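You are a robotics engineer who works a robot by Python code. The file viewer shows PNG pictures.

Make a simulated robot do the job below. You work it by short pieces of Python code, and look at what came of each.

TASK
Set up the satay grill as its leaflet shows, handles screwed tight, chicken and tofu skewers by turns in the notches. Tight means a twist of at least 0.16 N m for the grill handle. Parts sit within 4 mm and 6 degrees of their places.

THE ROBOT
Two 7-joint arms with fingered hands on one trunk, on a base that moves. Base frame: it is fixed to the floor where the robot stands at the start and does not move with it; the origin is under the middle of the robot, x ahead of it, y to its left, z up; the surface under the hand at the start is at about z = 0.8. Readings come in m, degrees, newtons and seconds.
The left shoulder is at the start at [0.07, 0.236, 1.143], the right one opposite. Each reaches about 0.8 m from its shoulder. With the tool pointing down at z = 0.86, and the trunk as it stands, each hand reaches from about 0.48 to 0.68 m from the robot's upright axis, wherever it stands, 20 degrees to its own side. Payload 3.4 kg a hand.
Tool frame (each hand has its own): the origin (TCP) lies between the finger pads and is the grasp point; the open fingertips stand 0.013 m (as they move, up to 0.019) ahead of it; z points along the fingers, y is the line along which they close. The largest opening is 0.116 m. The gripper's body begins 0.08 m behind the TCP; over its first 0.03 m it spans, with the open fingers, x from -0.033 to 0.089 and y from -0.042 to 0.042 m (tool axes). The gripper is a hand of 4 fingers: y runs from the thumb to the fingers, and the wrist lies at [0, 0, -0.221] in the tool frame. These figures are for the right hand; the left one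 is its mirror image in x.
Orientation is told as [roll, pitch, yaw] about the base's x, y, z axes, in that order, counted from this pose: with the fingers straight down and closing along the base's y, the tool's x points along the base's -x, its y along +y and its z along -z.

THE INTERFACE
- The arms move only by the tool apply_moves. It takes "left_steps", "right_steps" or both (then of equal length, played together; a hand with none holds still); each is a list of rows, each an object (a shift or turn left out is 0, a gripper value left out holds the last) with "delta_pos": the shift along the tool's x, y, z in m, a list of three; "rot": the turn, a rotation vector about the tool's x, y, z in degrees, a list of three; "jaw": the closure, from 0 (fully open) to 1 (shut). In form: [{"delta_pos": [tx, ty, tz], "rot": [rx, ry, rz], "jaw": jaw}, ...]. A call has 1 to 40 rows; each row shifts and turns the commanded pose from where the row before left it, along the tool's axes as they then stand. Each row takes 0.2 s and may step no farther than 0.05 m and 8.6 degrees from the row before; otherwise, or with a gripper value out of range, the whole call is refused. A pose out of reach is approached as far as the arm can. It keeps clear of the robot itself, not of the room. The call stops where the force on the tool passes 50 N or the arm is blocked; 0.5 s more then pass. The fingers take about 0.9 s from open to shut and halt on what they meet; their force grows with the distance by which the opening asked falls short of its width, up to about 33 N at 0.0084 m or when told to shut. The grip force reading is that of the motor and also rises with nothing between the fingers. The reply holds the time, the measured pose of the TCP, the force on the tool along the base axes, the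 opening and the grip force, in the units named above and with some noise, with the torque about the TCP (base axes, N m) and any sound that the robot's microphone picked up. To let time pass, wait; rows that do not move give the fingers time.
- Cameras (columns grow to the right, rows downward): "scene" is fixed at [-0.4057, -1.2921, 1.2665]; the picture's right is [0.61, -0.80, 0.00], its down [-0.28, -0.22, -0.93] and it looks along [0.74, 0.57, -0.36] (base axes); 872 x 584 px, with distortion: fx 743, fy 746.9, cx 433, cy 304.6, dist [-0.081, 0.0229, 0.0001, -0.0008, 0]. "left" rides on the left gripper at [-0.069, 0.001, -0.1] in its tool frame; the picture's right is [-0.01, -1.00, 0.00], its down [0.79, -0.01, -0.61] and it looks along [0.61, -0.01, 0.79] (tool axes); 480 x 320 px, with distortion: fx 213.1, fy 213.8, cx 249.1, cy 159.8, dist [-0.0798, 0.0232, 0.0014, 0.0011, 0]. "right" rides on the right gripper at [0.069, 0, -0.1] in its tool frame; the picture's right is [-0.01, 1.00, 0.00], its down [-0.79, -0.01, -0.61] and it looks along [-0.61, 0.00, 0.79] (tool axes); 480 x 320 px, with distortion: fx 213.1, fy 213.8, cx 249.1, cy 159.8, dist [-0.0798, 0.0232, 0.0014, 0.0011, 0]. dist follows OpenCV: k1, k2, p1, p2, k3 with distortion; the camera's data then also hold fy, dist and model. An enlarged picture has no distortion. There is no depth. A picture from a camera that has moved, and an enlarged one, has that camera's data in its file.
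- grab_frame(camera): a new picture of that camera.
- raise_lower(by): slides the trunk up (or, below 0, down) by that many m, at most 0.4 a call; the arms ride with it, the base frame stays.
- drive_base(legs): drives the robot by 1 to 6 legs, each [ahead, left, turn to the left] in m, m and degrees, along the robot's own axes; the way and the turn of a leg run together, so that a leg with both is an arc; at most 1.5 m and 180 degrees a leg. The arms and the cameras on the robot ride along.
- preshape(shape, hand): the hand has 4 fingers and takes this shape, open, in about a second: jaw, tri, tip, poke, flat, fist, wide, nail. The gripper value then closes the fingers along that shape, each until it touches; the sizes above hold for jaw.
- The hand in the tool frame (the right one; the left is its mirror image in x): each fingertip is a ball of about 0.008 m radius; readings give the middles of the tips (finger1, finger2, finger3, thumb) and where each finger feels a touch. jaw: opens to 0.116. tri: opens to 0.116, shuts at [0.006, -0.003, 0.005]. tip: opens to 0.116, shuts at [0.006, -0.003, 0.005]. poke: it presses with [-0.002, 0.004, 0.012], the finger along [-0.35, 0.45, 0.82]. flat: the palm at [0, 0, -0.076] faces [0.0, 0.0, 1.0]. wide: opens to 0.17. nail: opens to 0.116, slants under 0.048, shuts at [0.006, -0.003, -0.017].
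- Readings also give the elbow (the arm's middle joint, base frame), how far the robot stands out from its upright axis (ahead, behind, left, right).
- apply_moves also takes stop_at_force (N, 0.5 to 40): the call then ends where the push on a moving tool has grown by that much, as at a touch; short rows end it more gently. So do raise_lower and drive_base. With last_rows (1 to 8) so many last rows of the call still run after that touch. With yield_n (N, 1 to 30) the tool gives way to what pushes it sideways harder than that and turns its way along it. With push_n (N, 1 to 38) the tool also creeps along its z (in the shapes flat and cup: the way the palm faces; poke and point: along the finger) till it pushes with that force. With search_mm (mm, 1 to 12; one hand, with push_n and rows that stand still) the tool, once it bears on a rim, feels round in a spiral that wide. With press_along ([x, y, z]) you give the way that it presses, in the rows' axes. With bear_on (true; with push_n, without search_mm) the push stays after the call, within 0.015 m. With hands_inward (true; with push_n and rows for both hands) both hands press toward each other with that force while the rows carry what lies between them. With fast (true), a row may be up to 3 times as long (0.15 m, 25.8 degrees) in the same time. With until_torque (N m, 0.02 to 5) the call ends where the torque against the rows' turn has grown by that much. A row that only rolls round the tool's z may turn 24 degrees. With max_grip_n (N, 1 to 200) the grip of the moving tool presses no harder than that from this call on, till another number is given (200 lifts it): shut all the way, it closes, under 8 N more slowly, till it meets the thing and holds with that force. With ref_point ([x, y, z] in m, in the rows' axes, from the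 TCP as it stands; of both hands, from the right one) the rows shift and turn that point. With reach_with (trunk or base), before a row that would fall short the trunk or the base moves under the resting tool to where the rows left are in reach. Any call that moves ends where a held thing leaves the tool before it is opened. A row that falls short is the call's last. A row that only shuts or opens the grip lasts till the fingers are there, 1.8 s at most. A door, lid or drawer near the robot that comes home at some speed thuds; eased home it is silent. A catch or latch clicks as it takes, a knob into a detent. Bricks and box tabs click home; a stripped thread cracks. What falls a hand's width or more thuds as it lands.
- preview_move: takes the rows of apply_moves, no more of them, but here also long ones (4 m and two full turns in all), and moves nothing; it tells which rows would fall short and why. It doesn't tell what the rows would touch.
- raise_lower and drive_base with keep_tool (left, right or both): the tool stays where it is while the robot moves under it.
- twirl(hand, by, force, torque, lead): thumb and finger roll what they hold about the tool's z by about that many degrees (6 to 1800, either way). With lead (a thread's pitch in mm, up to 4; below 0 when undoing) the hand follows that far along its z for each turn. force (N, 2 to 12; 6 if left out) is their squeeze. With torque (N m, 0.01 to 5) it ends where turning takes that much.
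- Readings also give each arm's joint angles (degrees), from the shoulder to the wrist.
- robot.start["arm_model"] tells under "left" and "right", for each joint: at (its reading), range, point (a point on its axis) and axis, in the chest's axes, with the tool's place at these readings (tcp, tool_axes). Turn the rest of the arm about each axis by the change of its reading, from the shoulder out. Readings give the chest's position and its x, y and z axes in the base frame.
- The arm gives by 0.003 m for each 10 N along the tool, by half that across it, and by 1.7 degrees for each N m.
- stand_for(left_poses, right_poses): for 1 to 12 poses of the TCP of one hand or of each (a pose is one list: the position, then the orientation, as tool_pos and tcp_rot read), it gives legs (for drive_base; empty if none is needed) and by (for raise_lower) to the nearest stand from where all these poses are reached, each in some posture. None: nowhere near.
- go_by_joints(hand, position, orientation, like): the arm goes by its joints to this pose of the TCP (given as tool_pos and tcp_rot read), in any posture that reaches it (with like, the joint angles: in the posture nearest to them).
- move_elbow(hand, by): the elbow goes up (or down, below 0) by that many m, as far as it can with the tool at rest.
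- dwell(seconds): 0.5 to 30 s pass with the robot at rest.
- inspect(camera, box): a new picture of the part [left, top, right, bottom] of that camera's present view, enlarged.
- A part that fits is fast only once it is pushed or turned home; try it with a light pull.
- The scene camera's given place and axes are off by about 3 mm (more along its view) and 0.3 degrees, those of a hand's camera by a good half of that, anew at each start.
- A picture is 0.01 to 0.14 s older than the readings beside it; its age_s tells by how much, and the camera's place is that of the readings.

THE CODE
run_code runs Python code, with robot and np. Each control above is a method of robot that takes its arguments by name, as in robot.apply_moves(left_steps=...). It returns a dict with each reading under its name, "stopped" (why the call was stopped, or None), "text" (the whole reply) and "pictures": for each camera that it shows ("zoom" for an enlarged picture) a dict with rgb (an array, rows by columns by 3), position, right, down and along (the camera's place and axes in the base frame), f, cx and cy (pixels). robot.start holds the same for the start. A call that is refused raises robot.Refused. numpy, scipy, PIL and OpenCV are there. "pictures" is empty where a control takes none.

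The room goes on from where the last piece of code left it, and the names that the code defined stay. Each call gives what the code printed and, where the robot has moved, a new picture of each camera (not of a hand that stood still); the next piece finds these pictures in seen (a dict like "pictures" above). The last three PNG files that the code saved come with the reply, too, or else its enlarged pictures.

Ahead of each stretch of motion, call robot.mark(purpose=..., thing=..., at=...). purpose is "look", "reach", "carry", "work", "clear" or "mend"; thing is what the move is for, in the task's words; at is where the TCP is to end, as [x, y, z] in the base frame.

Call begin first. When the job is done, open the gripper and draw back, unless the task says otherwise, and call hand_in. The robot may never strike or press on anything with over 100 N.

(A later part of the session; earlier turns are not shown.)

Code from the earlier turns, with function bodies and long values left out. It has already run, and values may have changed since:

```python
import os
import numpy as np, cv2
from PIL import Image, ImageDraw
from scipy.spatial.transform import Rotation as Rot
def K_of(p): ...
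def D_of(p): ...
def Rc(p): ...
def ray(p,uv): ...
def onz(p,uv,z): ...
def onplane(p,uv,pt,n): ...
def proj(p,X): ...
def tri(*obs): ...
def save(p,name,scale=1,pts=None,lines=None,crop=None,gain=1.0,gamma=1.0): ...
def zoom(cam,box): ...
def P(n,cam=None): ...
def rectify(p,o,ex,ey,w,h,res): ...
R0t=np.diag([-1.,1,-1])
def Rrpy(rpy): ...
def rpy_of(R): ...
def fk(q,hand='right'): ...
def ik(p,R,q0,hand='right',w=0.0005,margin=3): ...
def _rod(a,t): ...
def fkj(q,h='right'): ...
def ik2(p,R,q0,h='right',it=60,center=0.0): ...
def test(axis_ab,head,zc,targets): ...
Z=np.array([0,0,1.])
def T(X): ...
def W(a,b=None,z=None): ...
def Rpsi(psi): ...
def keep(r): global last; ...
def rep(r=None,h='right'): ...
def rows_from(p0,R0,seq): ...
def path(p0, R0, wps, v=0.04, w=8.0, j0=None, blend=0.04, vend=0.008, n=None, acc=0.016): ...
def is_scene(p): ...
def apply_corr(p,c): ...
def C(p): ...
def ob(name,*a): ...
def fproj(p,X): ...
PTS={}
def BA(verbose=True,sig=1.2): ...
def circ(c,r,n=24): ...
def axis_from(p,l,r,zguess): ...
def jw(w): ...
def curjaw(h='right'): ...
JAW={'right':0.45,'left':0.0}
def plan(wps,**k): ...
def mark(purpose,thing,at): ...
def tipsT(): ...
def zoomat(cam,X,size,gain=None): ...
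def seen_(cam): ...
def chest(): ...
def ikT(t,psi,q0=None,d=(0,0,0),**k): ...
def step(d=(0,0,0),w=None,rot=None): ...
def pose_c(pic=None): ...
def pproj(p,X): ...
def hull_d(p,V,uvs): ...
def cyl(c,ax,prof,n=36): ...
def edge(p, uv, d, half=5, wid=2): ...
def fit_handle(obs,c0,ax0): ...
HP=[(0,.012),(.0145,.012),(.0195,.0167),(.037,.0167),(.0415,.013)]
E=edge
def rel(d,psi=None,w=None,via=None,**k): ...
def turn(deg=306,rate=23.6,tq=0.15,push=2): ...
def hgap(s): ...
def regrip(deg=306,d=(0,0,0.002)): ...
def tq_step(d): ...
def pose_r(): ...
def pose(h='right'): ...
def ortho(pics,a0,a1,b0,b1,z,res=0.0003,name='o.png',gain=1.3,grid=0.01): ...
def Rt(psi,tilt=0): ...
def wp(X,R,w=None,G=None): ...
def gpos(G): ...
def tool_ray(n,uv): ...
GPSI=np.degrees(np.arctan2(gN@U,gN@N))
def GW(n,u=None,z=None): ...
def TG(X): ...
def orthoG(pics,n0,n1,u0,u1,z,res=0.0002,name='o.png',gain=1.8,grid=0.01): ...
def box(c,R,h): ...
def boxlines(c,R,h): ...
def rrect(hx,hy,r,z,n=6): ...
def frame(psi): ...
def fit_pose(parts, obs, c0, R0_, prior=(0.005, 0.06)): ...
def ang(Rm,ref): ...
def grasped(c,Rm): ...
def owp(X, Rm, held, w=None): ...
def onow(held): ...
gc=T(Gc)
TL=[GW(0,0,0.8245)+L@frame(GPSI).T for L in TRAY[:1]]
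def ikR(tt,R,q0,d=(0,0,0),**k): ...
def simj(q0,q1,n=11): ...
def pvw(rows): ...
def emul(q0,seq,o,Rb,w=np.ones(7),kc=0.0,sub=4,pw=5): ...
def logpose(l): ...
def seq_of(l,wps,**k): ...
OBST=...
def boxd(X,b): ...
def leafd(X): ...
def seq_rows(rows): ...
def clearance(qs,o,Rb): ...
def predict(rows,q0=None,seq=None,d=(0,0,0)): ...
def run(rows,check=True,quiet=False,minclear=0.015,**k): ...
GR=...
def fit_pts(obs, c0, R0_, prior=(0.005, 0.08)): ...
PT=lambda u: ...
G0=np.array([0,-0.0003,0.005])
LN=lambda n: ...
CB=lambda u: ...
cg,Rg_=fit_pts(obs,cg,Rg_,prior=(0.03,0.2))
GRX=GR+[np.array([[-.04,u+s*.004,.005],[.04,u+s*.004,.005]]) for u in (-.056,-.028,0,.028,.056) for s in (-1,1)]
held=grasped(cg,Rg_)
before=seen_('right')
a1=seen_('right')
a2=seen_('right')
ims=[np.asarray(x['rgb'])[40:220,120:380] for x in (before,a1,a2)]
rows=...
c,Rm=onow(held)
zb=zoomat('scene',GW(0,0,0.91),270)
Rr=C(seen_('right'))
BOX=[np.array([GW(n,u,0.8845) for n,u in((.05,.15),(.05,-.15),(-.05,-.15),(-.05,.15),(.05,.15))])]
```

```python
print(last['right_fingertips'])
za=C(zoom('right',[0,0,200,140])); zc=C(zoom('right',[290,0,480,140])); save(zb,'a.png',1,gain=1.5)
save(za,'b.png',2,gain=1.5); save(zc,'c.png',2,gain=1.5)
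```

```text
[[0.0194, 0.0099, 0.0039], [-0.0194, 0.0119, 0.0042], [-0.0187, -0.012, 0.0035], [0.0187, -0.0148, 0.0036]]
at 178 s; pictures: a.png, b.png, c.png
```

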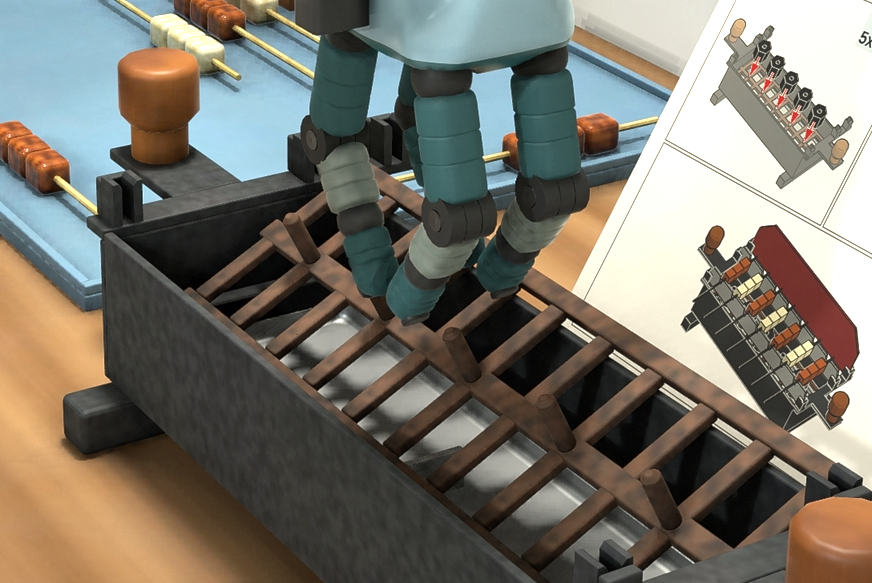

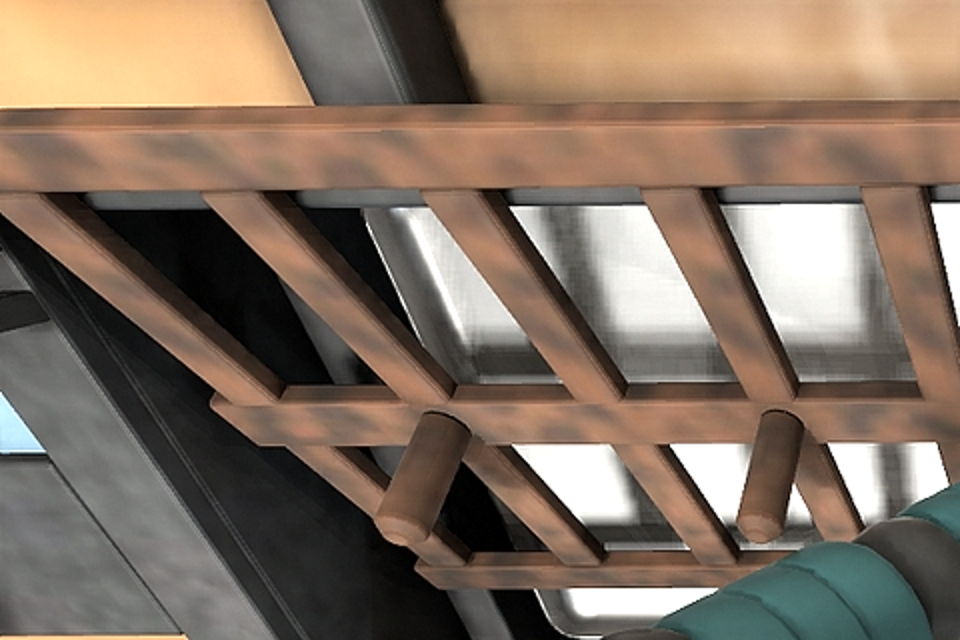

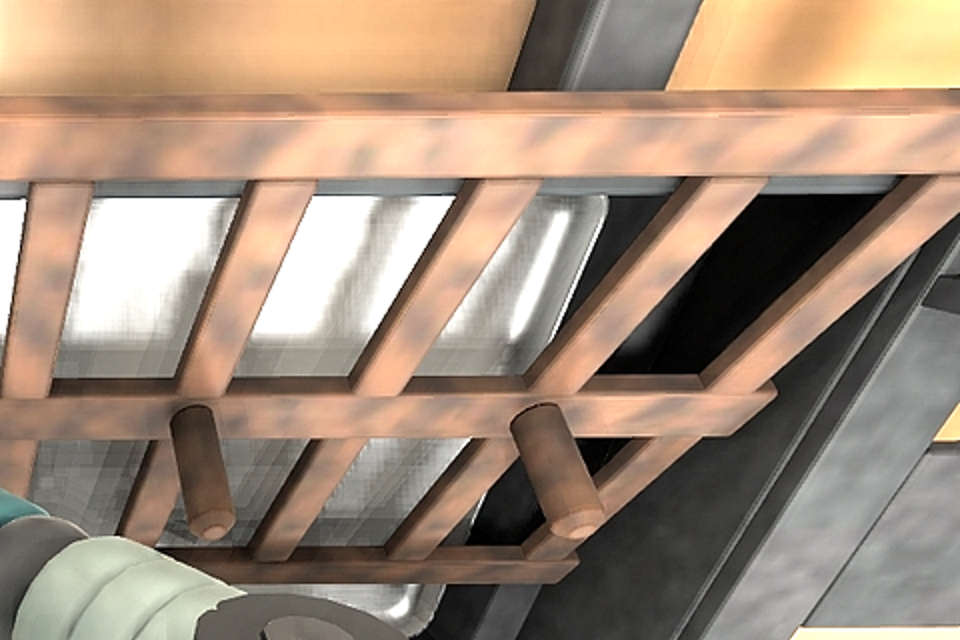

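```python
h=lambda x,y:((x+.5)/2-.5,(y+.5)/2-.5)
obs=[(zb,PT(.112),(290,216)),(zb,PT(0),(451,333)),(zb,PT(-.056),(545,399)),(zb,PT(-.112),(649,475)),(zb,(.005,.147,.005),(275,220)),
 (za,PT(.112),h(400,536)),(za,PT(.056),h(760,534)),(za,(.005,.147,.005),h(210,404)),(za,(-.005,.147,.005),h(260,446)),(za,(-.0475,.147,.005),h(440,589)),(za,LN(.0475),h(500,126)),(za,LN(.0395),h(480,188)),
 (zc,PT(-.056),h(213,530)),(zc,PT(-.112),h(578,528)),(zc,(.005,-.147,.005),h(777,393)),(zc,(-.005,-.147,.005),h(728,436)),(zc,(-.0475,-.147,.005),h(556,583)),(zc,LN(.0475),h(500,114)),(zc,LN(.0395),h(500,179))]
cg,Rg_=fit_pts(obs,GW(0.015,0,0.868),frame(GPSI)@Rot.from_euler('y',-27,degrees=True).as_matrix(),prior=(0.03,0.2)); print(TG(cg),ang(Rg_,frame(GPSI)))
print('front bottom edge',TG(cg+Rg_@[-.0475,0,0]),'back',TG(cg+Rg_@[.0475,0,0]))
save(zb,'a.png',1,gain=1.5,lines=[cg+L@Rg_.T for L in GR]+BOX+cyl(PTS['studLb'],Z,HP[:1])+cyl(PTS['studRb'],Z,HP[:1]))
save(Rr,'b.png',2,lines=[cg+L@Rg_.T for L in GR]+BOX+TL,gain=1.3)
```

```text
res [-0.   0.4 -0.8 -1.5 -0.8  0.1  0.7 -0.2  3.5 -1.7 -0.9 -1.1 -1.  -0.9  0.1 -0.5  2.5  0.6  0.7  0.1 -0.1 -2.2  0.7 -0.9  2.  -0.8  0.2 -0.8 -1.9
  0.5 -0.8 -0.  -0.2 -1.1] sd [0.13 0.17 0.16] [0.13 0.26 0.05]
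[ 0.0194 -0.0006  0.8681] [  0.02 -26.95  -0.14]
front bottom edge [-0.023  -0.0005  0.8465] back [ 0.0617 -0.0008  0.8896]
at 178 s; pictures: a.png, b.png
```

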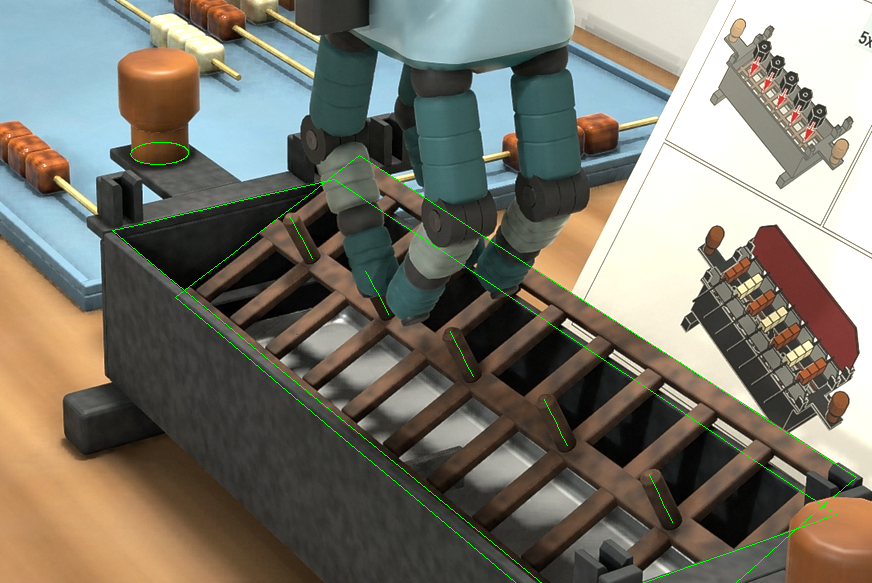

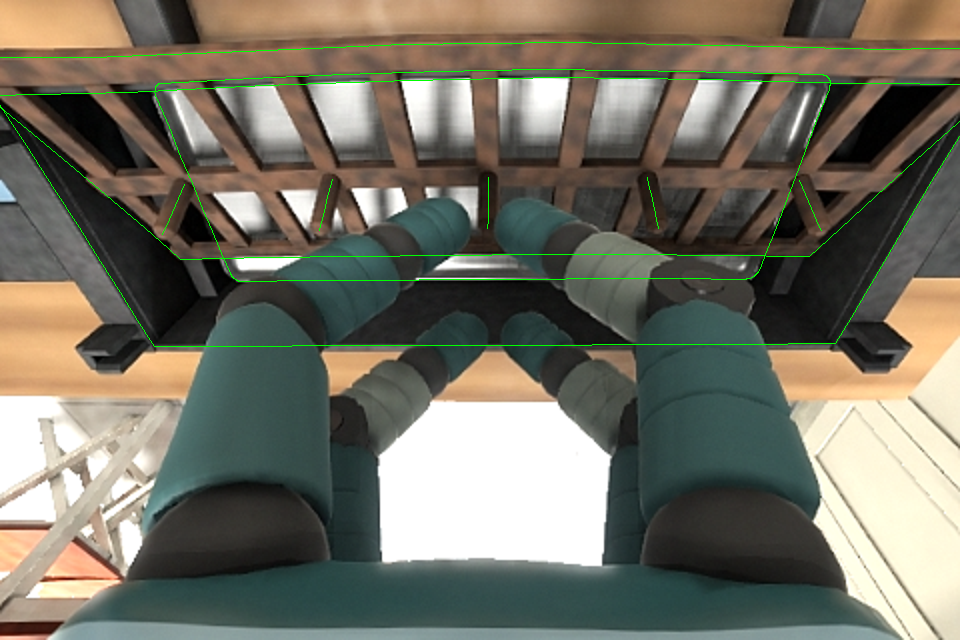

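```python
for pic,uvs in ((za,[h(366,222),h(400,300),h(436,382),h(538,598)]),(zc,[h(604,215),h(575,285),h(550,342),h(444,598)])):
    print([TG(onz(pic,uv,0.8365))[:2].round(4).tolist() for uv in uvs])
print('ledge edges',TG(onz(za,h(485,595),0.8462)),TG(onz(za,h(510,637),0.8462)),TG(onz(zc,h(497,590),0.8462)),TG(onz(zc,h(470,635),0.8462)))
print('flange edges',TG(onz(za,h(95,400),0.8856)),TG(onz(zc,h(840,450),0.8856)))
zd=C(zoom('right',[70,95,170,162])); ze=C(zoom('right',[340,95,440,162]))
orthoG([za,zd],-0.06,0.06,0.11,0.16,0.8365,name='o1.png',gain=1.6);orthoG([zc,ze],-0.06,0.06,-0.16,-0.11,0.8365,name='o2.png',gain=1.6)
Image.fromarray(np.concatenate([np.array(Image.open('o1.png')),np.array(Image.open('o2.png'))],1)).save('o.png'); os.remove('o1.png');os.remove('o2.png')
```

```text
[[0.0422, 0.137], [0.0291, 0.1375], [0.0139, 0.138], [-0.0352, 0.138]]
[[0.0408, -0.1354], [0.0293, -0.1355], [0.0192, -0.1353], [-0.0371, -0.1358]]
ledge edges [-0.029   0.1419  0.8462] [-0.0399  0.1411  0.8462] [-0.0297 -0.1397  0.8462] [-0.0412 -0.1383  0.8462]
flange edges [0.0258 0.1522 0.8856] [ 0.0157 -0.1517  0.8856]
o1.png u=0.1600-0.00020*x, n=0.0600-0.00020*y size 250 600
o2.png u=-0.1100-0.00020*x, n=0.0600-0.00020*y size 250 600
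at 178 s; pictures: o.png
```

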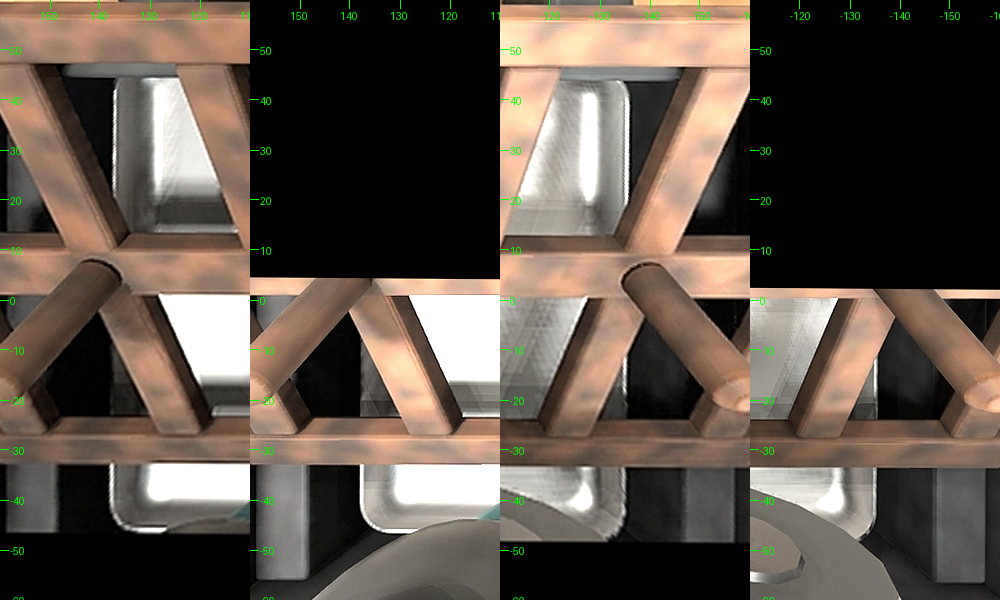

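```python
Rgr=Rg_@Rot.from_euler('z',180,degrees=True).as_matrix()@R0t
cgT=T(cg); nz=T(Rg_[:,2])
mark('mend','grate',wp(cgT+nz*0.001,Rgr,G=G0)[0])
JAW['right']=jw(0.013)
rows=plan([wp(cgT+nz*0.042,Rt(180.5,15),0.066,G0),wp(cgT+nz*0.022,Rgr,0.066,G0)],v=0.02,w=6)
run(rows); p,R=pose(); print('in tool',R.T@(cg-p),last['right_fingertips'])
za=zoomat('right',cg,260); save(za,'a.png',2,lines=[cg+L@Rg_.T for L in GRX],gain=1.3)
```

```text
pred q [92, 145, -101, 131, -102, 57, -80] elbow [ 0.124 -0.751  1.127] err 0.0 clear {'grill': (0.043, 'palm'), 'table': (0.107, 'palm'), 'hR': (0.157, 'palm')}
t 180.3 stop None T [ 0.5292 -0.7318  0.8922] rp,psi [   0.    27.  -179.6] F [-0.1 -0.2 -0.5] M [ 0.011 -0.028  0.01 ] w 0.0663 g 0.0
  q [92.8, 145.5, -101.1, 131.2, -102.6, 57.7, -80.0] elbow [ 0.127 -0.753  1.12 ] chest z 1.1388
  | right joints allow a turn about the tool's z of: [250.0, -90.0]
in tool [-0.      0.0006  0.0274] [[0.0188, 0.041, 0.0052], [-0.0189, 0.0407, 0.0055], [-0.0193, -0.0414, 0.0047], [0.0185, -0.041, 0.005]]
at 180 s; pictures: scene, right, a.png
```

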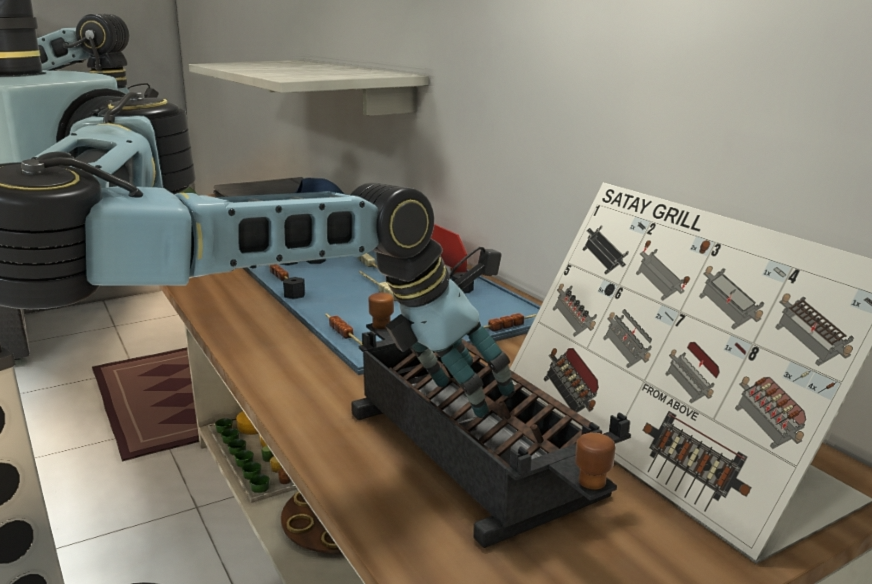

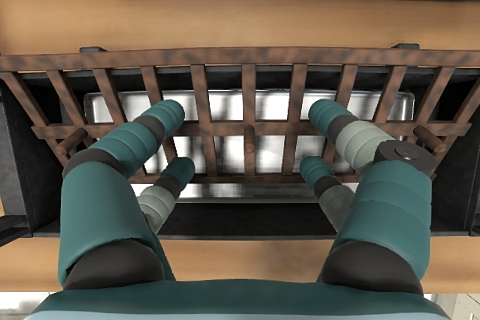

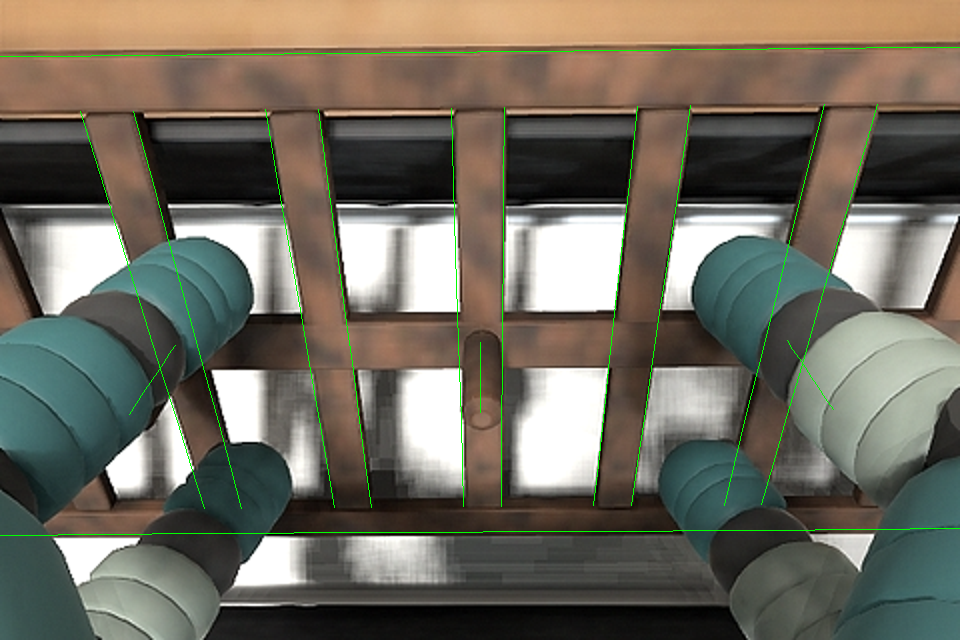

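```python
rows=[{'delta_pos':[0,0.0005,0.004]},{'delta_pos':[0,0.0005,0.005]}]+[{'delta_pos':[0,0,0.005]}]*2+[{'delta_pos':[0,0,0.002]}]*2
run(rows,stop_at_force=3)
p,R=pose(); print('in tool',R.T@(cg-p))
if not last['stopped']:
    run([{'jaw':jw(0.058)},{'jaw':1.0},{}],check=False,max_grip_n=30); print(last['right_fingertips'])
za=zoomat('right',cg,260); save(za,'a.png',2,lines=[cg+L@Rg_.T for L in GRX],gain=1.3)
```

```text
pred q [92, 142, -105, 129, -105, 54, -78] elbow [ 0.138 -0.757  1.127] err 0.0 clear {'grill': (0.022, 'palm'), 'table': (0.086, 'palm'), 'hL': (0.151, 'palm')}
t 182.1 stop None T [ 0.5396 -0.732   0.8701] rp,psi [   0.    26.9 -179.6] F [-0.1 -0.4 -0.1] M [-0.005 -0.013  0.04 ] w 0.0662 g 0.0
  q [89.5, 141.8, -103.9, 128.8, -104.5, 52.2, -77.5] elbow [ 0.142 -0.758  1.133] chest z 1.136
  | right joints allow a turn about the tool's z of: [250.0, -100.0]
in tool [0.0006 0.0009 0.0025]
t 184.2 stop None T [ 0.5394 -0.7316  0.8705] rp,psi [   0.    27.2 -179.6] F [-0.3 -0.6 -0.3] M [ 0.079 -0.086  0.02 ] w 0.0361 g 30.1
  q [89.4, 142.0, -103.9, 129.1, -104.6, 52.1, -77.3] elbow [ 0.141 -0.758  1.133] chest z 1.1373
  | right_touch: [[0.0194, 0.0382, -0.0276], [-0.0187, 0.0377, -0.0271], [-0.018, -0.0382, -0.0278], [0.0187, -0.0406, -0.0288]]
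  | right joints allow a turn about the tool's z of: [250.0, -100.0]
[[0.0189, 0.0175, 0.0012], [-0.0189, 0.0176, 0.0007], [-0.0191, -0.0193, 0.0015], [0.0189, -0.021, 0.0013]]
at 184 s; pictures: scene, right, a.png
```

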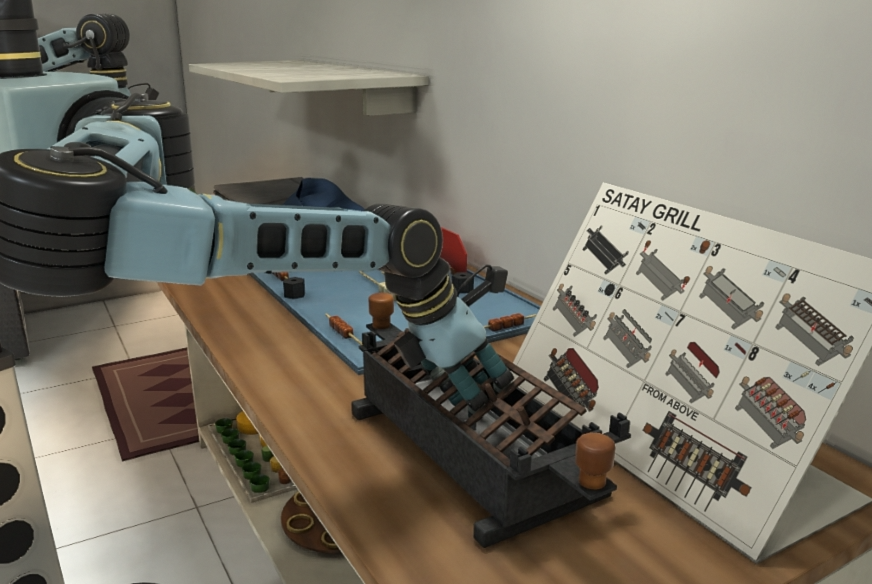

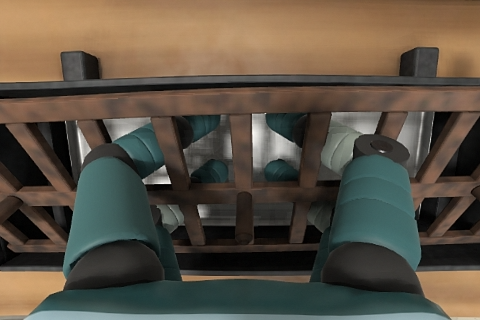

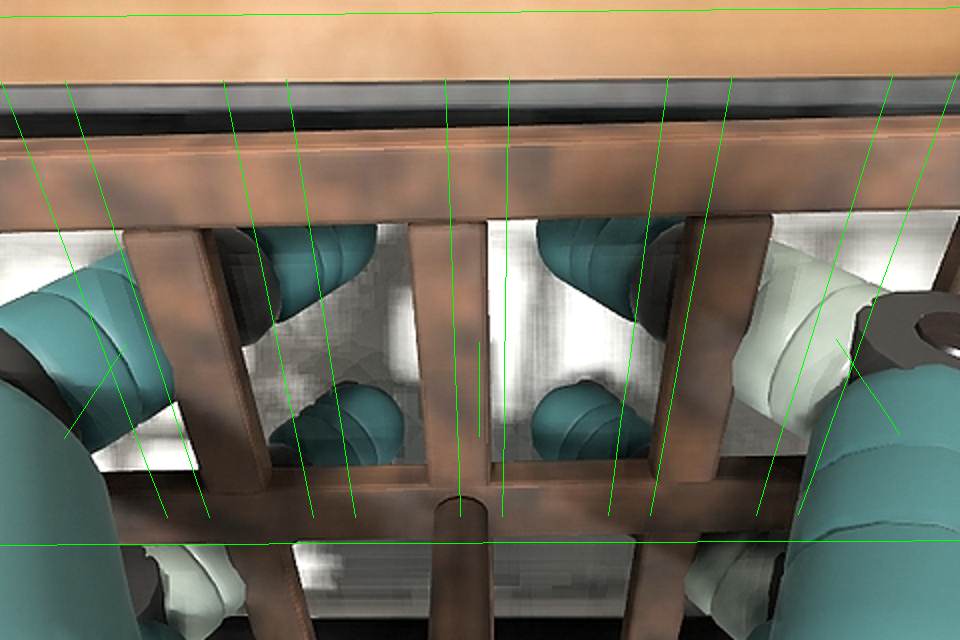

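```python
zb=zoomat('scene',GW(0,0,0.90),270); Rr=C(seen_('right')); save(zb,'a.png',1,gain=1.5); save(Rr,'b.png',2,gain=1.5)
print(last['text'])
```

```text
clock: 184.2
left_tool_pos: [0.2908, -0.0564, 1.0283]
left_tcp_rot: [0.2, 0.1, 0.2]
left_contact_force: [-0.3, -0.7, -0.2]
left_mean force: [0.04, -0.03, 0.04]
left_ft_torque: [0.0, 0.02, -0.02]
left_grip_width: 0.116
left_gripper_force: 0.0
left_shape: jaw
left_fingertips: [[-0.0188, 0.0662, 0.0053], [0.0185, 0.0658, 0.0051], [0.0186, -0.0654, 0.0056], [-0.0188, -0.066, 0.0044]]
left_joint angles: [97.3, 78.6, -72.6, 133.5, -71.5, 106.6, -32.2]
left_elbow: [0.1113, 0.1713, 1.1583]
right_tool_pos: [0.2184, -0.8823, 0.8705]
right_tcp_rot: [0.0, 27.2, 157.9]
right_contact_force: [-0.5, -0.4, -0.3]
right_mean force: [-0.15, -0.14, 0.0]
right_ft_torque: [0.04, -0.11, 0.02]
right_grip_width: 0.0361
right_gripper_force: 30.1
right_shape: tip
right_fingertips: [[0.0189, 0.0175, 0.0012], [-0.0189, 0.0176, 0.0007], [-0.0191, -0.0193, 0.0015], [0.0189, -0.021, 0.0013]]
right_touch: [[0.0194, 0.0382, -0.0276], [-0.0187, 0.0377, -0.0271], [-0.018, -0.0382, -0.0278], [0.0187, -0.0406, -0.0288]]
right_joint angles: [89.4, 142.0, -103.9, 129.1, -104.6, 52.1, -77.3]
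right_elbow: [-0.1601, -0.7538, 1.1326]
right joints allow a turn about the tool's z of: [250.0, -100.0]
trunk travel left (down, up): [-0.646, 0.294]
robot x, y, heading: [-0.0328, -0.324, 0.3]
stands out: [0.422, 0.263, 0.564, 0.614]
chest position: [-0.0329, -0.3292, 1.1373]
chest axes: [[1.0, 0.0038, -0.0009], [-0.0038, 1.0, 0.001], [0.0009, -0.001, 1.0]]
at 184 s; pictures: a.png, b.png
```

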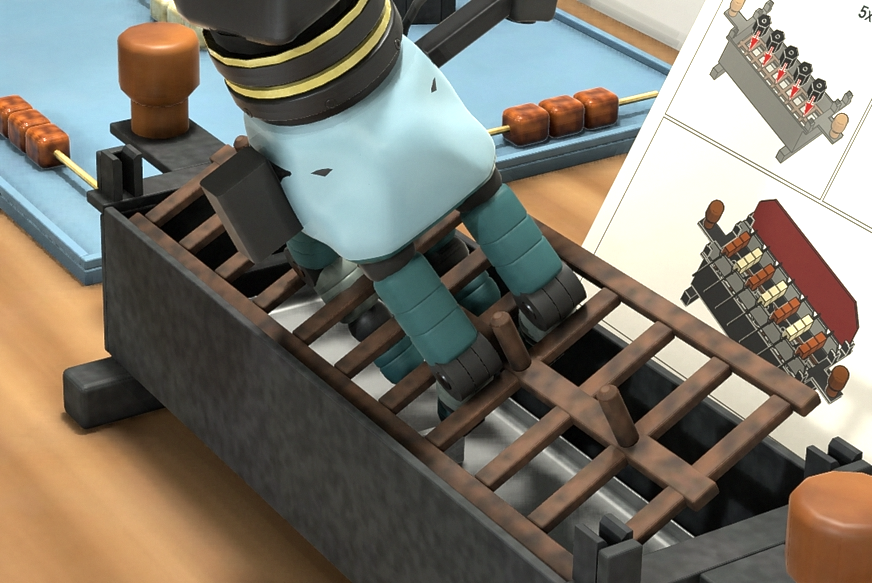

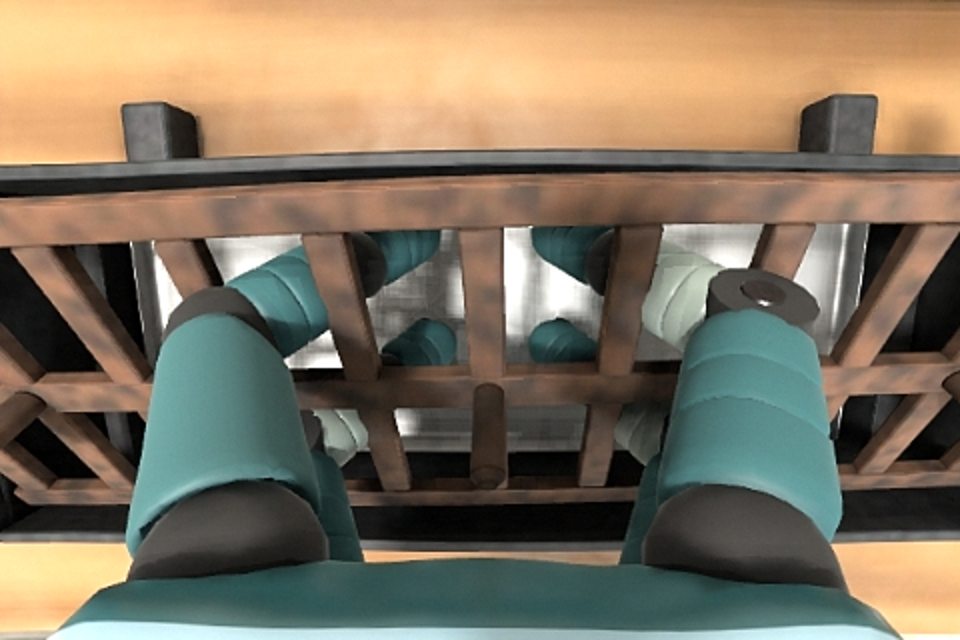

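```python
obs=[(zb,PT(-.056),(501,317)),(zb,PT(-.112),(607,391)),(zb,(.0475,-.147,.005),(819,394)),(zb,(.005,-.147,.005),(718,484)),(zb,PT(.112),(241,140)),(zb,LN(.0475),(650,281)),
 (Rr,PT(0),h(488,476))]
E2=lambda uv,d:E(Rr,h(*uv),d,2,1)
for n_,u_,uv in [(.0395,.004,(461,230)),(.0395,-.004,(503,229)),(.0395,.032,(303,236)),(.0395,-.032,(663,226)),(.0395,.060,(155,242)),(.0395,-.060,(814,225)),(.0395,.088,(10,248)),(-.0395,.032,(384,490)),(-.0395,-.032,(607,487)),(-.0475,.147,(30,505))]:
    obs.append((Rr,(n_,u_,.005),h(*uv)))
cg2,Rg2=fit_pts(obs,cg+Rg_[:,2]*0.028,Rg_,prior=(0.03,0.2)); print(TG(cg2),ang(Rg2,frame(GPSI)))
for s in (-1,1): print('front bottom',TG(cg2+Rg2@[-.0475,s*.147,0]),'front top',TG(cg2+Rg2@[-.0475,s*.147,.005]),'back',TG(cg2+Rg2@[.0475,s*.147,0]))
held=grasped(cg2,Rg2); print(held[0])
save(zb,'a.png',1,gain=1.5,lines=[cg2+L@Rg2.T for L in GR]+BOX)
save(Rr,'b.png',2,lines=[cg2+L@Rg2.T for L in GRX]+BOX,gain=1.3)
```

```text
res [-0.5 -0.7  1.3  0.3 -0.8  0.6 -1.6 -1.3 -0.3 -4.4 -6.9  1.1  0.3 -0.9 -0.2  1.1 -0.4 -0.6 -0.2  0.6 -0.6 -0.5  0.4  0.4 -0.8  1.   0.6  0.  -0.6
 -0.5 -2.   1.3  0.1] sd [0.16 0.15 0.2 ] [0.14 0.29 0.1 ]
[0.001  0.0017 0.8931] [  1.   -26.19   0.81]
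front bottom [-0.039  -0.1457  0.8701] front top [-0.0412 -0.1458  0.8746] back [ 0.0462 -0.1448  0.912 ]
front bottom [-0.0442  0.1482  0.8741] front top [-0.0464  0.1481  0.8786] back [0.041  0.1491 0.916 ]
[-0.0044 -0.0009 -0.0253]
at 184 s; pictures: a.png, b.png
```

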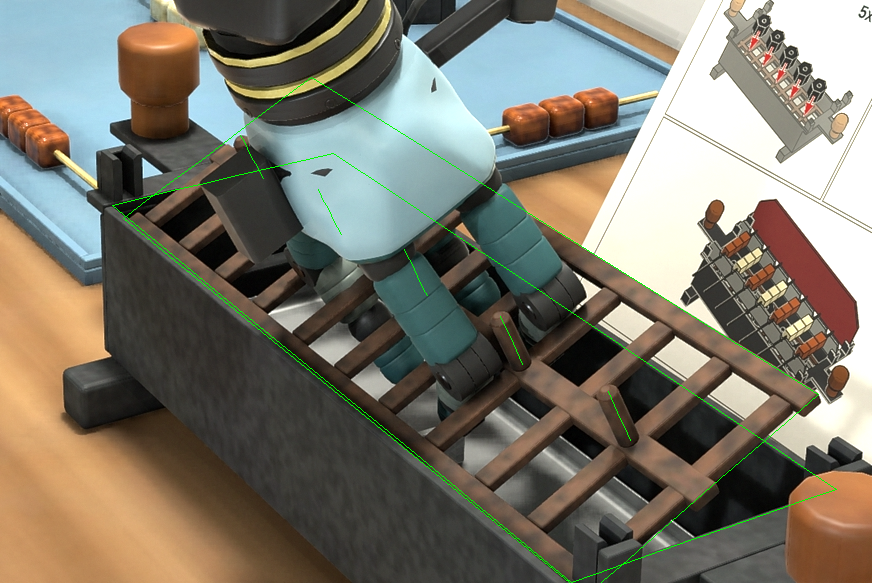

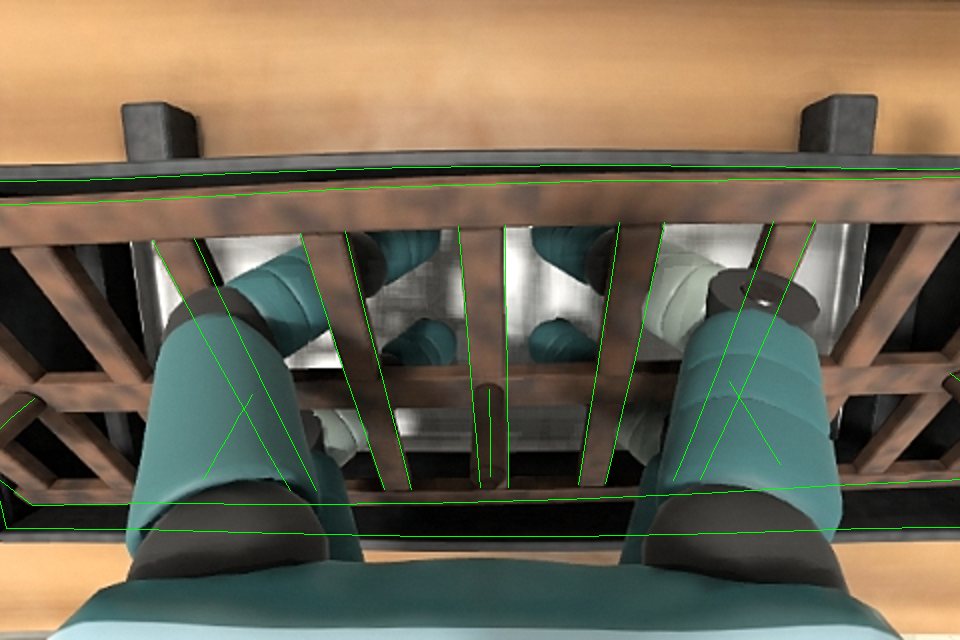

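```python
def gT(n,u,z): return T(GW(n,u,z))
def fr(th): return frame(GPSI)@Rot.from_euler('y',th,degrees=True).as_matrix()
rows=plan([owp(gT(0.001,0.0005,0.889),fr(-20),held),owp(gT(0.0003,0,0.880),fr(-8),held),owp(gT(0,0,0.873),fr(0),held)],v=0.006,w=3.5,acc=0.003,vend=0.002)
print(len(rows)); run(rows,stop_at_force=6)
c,Rm=onow(held); print(TG(c),ang(Rm,frame(GPSI)))
zb=zoomat('scene',GW(0,0,0.89),270); Rr=C(seen_('right'))
save(zb,'a.png',1,gain=1.5,lines=[c+L@Rm.T for L in GR]); save(Rr,'b.png',2,lines=[c+L@Rm.T for L in GR]+BOX,gain=1.3)
```

```text
10
pred q [81, 122, -98, 115, -94, 74, -74] elbow [ 0.232 -0.781  1.152] err 0.0 clear {'grill': (0.009, 'palm'), 'table': (0.073, 'palm'), 'leaf': (0.112, 'cam')}
q [81, 122, -98, 115, -94, 74, -74] elbow [ 0.232 -0.781  1.152] err 0.0 clear {'grill': (0.009, 'palm'), 'table': (0.073, 'palm'), 'leaf': (0.112, 'cam')}
Traceback (most recent call last):
  File "code93", line 5, in <module>
    print(len(rows)); run(rows,stop_at_force=6)
                      ~~~^^^^^^^^^^^^^^^^^^^^^^
  File "code72", line 10, in run
    if min(v[0] for v in cl.values())<minclear: print(s); raise RuntimeError('arm too near')
                                                          ^^^^^^^^^^^^^^^^^^^^^^^^^^^^^^^^^^
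RuntimeError: arm too near
at 184 s; pictures: scene
```

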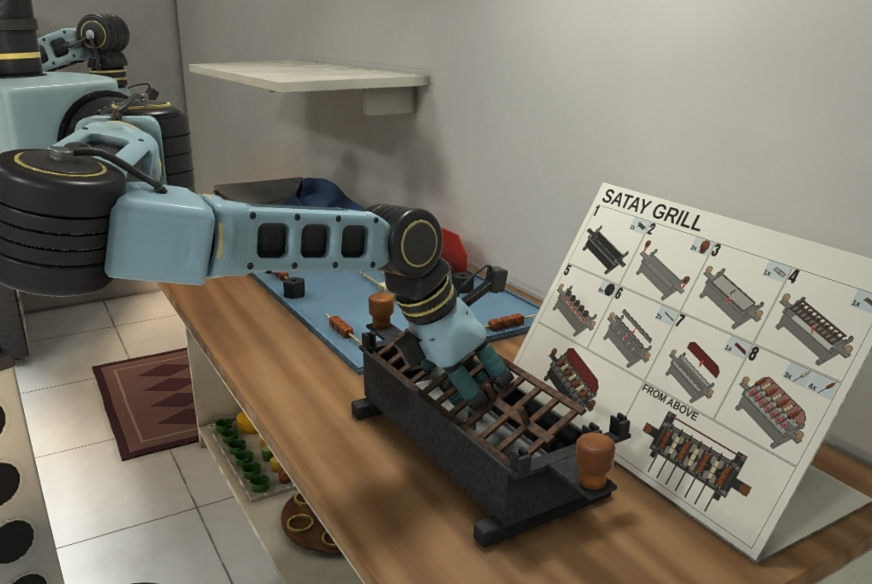

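```python
OBST['grill']=((0.466,-0.90,0.8),(0.615,-0.563,0.886))
run(rows,stop_at_force=6)
c,Rm=onow(held); print(TG(c),ang(Rm,frame(GPSI)))
zb=zoomat('scene',GW(0,0,0.89),270); Rr=C(seen_('right'))
save(zb,'a.png',1,gain=1.5,lines=[c+L@Rm.T for L in GR]); save(Rr,'b.png',2,lines=[c+L@Rm.T for L in GR]+BOX,gain=1.3)
```

```text
pred q [81, 122, -98, 115, -94, 74, -74] elbow [ 0.232 -0.781  1.152] err 0.0 clear {'grill': (0.027, 'palm'), 'table': (0.073, 'palm'), 'leaf': (0.112, 'cam')}
t 186.6 stop None T [ 0.5289 -0.7344  0.8469] rp,psi [  1.2   0.7 179.8] F [ 0.7 -0.1 -1.1] M [-0.022  0.002  0.01 ] w 0.0361 g 29.9
  q [84.8, 122.0, -100.2, 114.8, -95.1, 75.2, -73.6] elbow [ 0.235 -0.78   1.146] chest z 1.1414
  | right_touch: [[0.0186, 0.0374, -0.028], [-0.0192, 0.0387, -0.0271], [-0.018, -0.0401, -0.0302], [0.0191, -0.0403, -0.0293]]
  | right joints allow a turn about the tool's z of: [240.0, -90.0]
[ 0.0015 -0.0013  0.8722] [-0.17  0.14 -0.1 ]
at 187 s; pictures: scene, right, a.png, b.png
```

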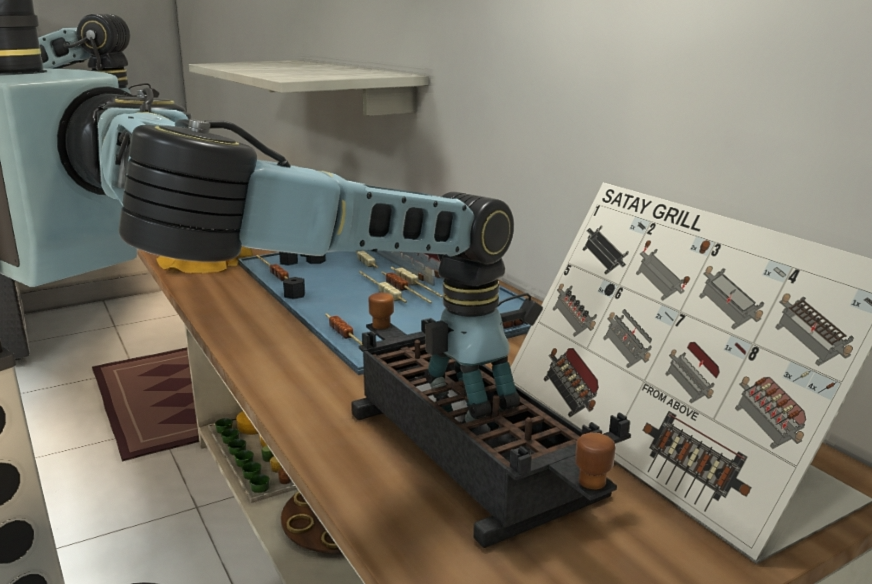

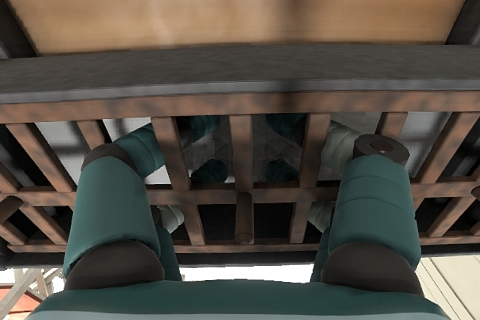

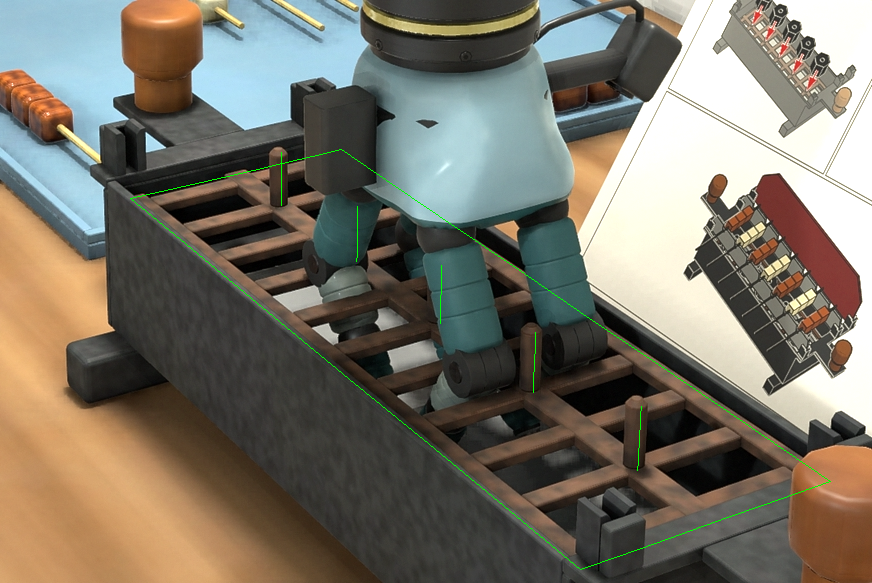

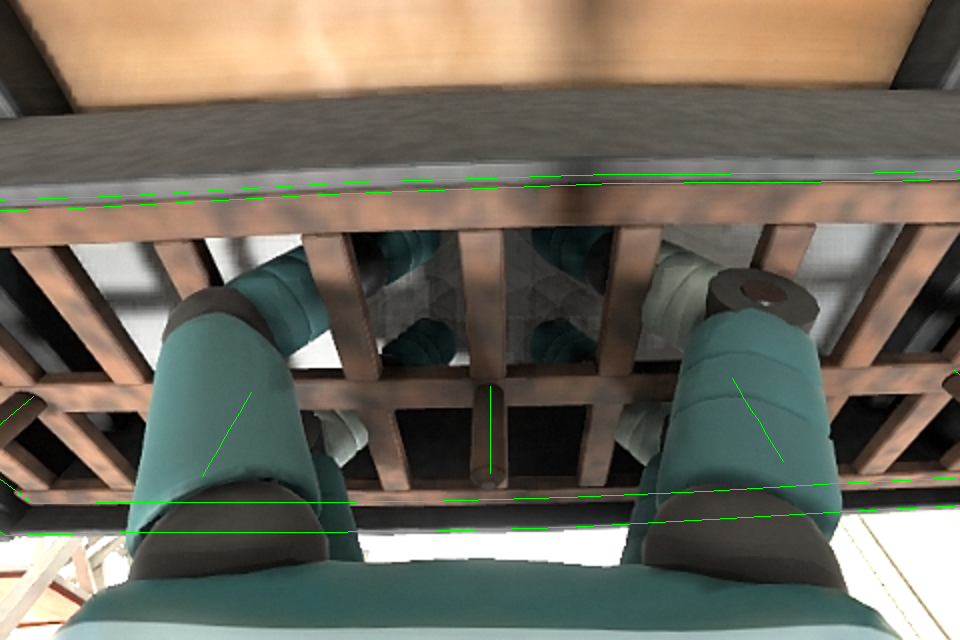

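```python
rows=[step((-0.0003,0.0005,0),0.036),step((0,0.0004,0),0.041),step((0,0,0),0.046),step((0,0,0.001),0.051),step((0,0,0.001),0.056),step((0,0,0.001),0.060),step((0,0,0.001),0.064),{}]
run(rows,check=False); print(last['right_fingertips'])
zb=zoomat('scene',GW(0,0,0.88),270); Rr=C(seen_('right'))
c=GW(0,0,0.8462);Rm=fr(0)
save(zb,'a.png',1,gain=1.5,lines=[c+L@Rm.T for L in GR]); save(Rr,'b.png',2,lines=[c+L@Rm.T for L in GR]+BOX,gain=1.3)
```

```text
t 193.7 stop None T [ 0.527  -0.7322  0.8539] rp,psi [  1.3   0.5 179.8] F [-0.4  1.2  0.3] M [ 0.025 -0.033 -0.03 ] w 0.0658 g 0.1
  q [84.6, 122.4, -99.1, 115.3, -94.7, 76.1, -73.6] elbow [ 0.232 -0.779  1.149] chest z 1.1411
  | right_touch: [-, -, [-0.0187, -0.0334, 0.0051], [0.02, -0.0337, 0.0054]]
  | right joints allow a turn about the tool's z of: [240.0, -90.0]
[[0.0193, 0.0407, 0.0036], [-0.0193, 0.0408, 0.0057], [-0.0184, -0.0416, 0.0045], [0.0177, -0.0406, 0.0037]]
at 194 s; pictures: scene, right, a.png, b.png
```

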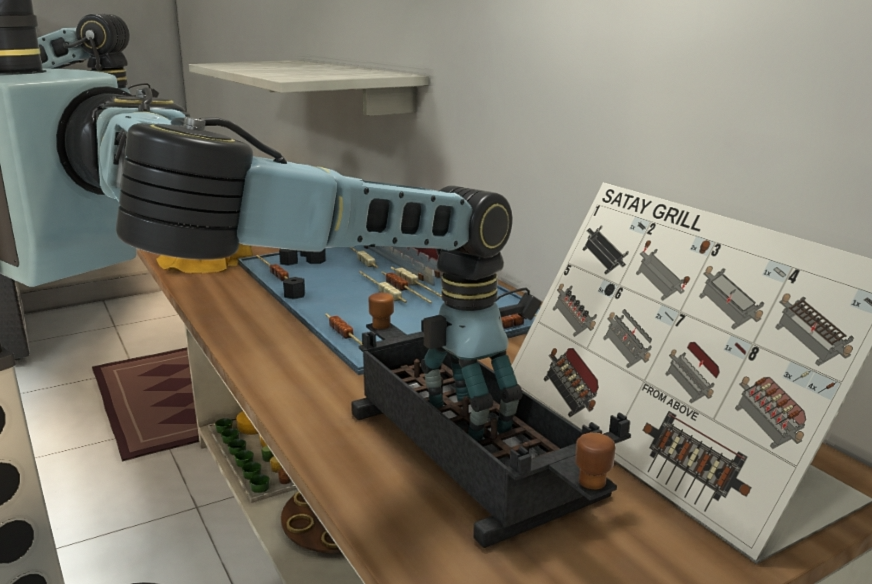

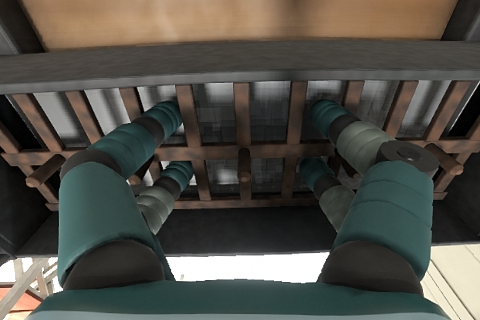

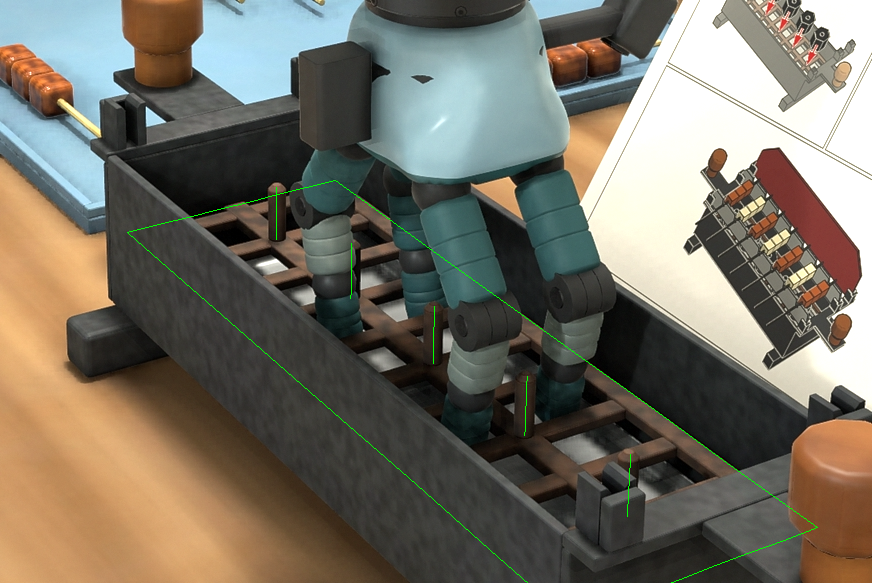

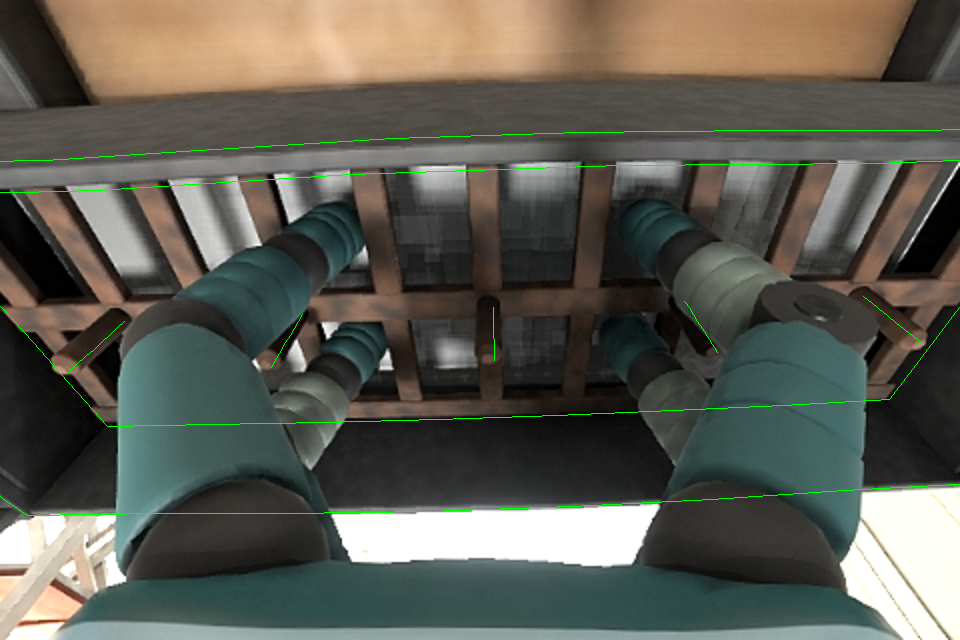

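```python
t=T(pose()[0]); mark('clear','grate',(t[0],t[1],0.935))
run(rel((0,0.001,0.08),via=(0,0.001,0.012),psi=Rt(180.5,0),v=0.03),check=False)
Rr=C(seen_('right')); c=GW(0,0,0.8462);Rm=fr(0)
save(Rr,'b.png',2,lines=[c+L@Rm.T for L in GR]+BOX,gain=1.3)
ortho([C(40),C(32)],0.56,0.67,-0.02,0.09,0.8364,res=0.0002,name='o1.png',gain=2)
a=[]
for pics,(a0,b0) in (([C(341),C(14)],(0.498,-0.186)),([C(31),C(25)],(0.772,-0.311))):
    ortho(pics,a0,a0+0.06,b0,b0+0.0601,0.8364,res=0.0002,name='o2.png',gain=2); a.append(np.array(Image.open('o2.png'))[:598,:300])
Image.fromarray(np.concatenate(a,1)).save('o2.png')
```

```text
t 195.1 stop None T [ 0.5266 -0.7321  0.9313] rp,psi [  -0.3    0.  -179.7] F [0.1 0.3 0. ] M [-0.032 -0.002  0.   ] w 0.065 g 0.1
  q [86.1, 124.2, -85.2, 115.6, -87.1, 90.2, -76.2] elbow [ 0.223 -0.782  1.152] chest z 1.1396
  | right joints allow a turn about the tool's z of: [250.0, -90.0]
o1.png x->b=0.0900-0.00020*x, y->a=0.6700-0.00020*y size 550 549
o2.png x->b=-0.1259-0.00020*x, y->a=0.5580-0.00020*y size 300 300
o2.png x->b=-0.2509-0.00020*x, y->a=0.8320-0.00020*y size 300 300
at 195 s; pictures: scene, right, b.png, o1.png, o2.png
```

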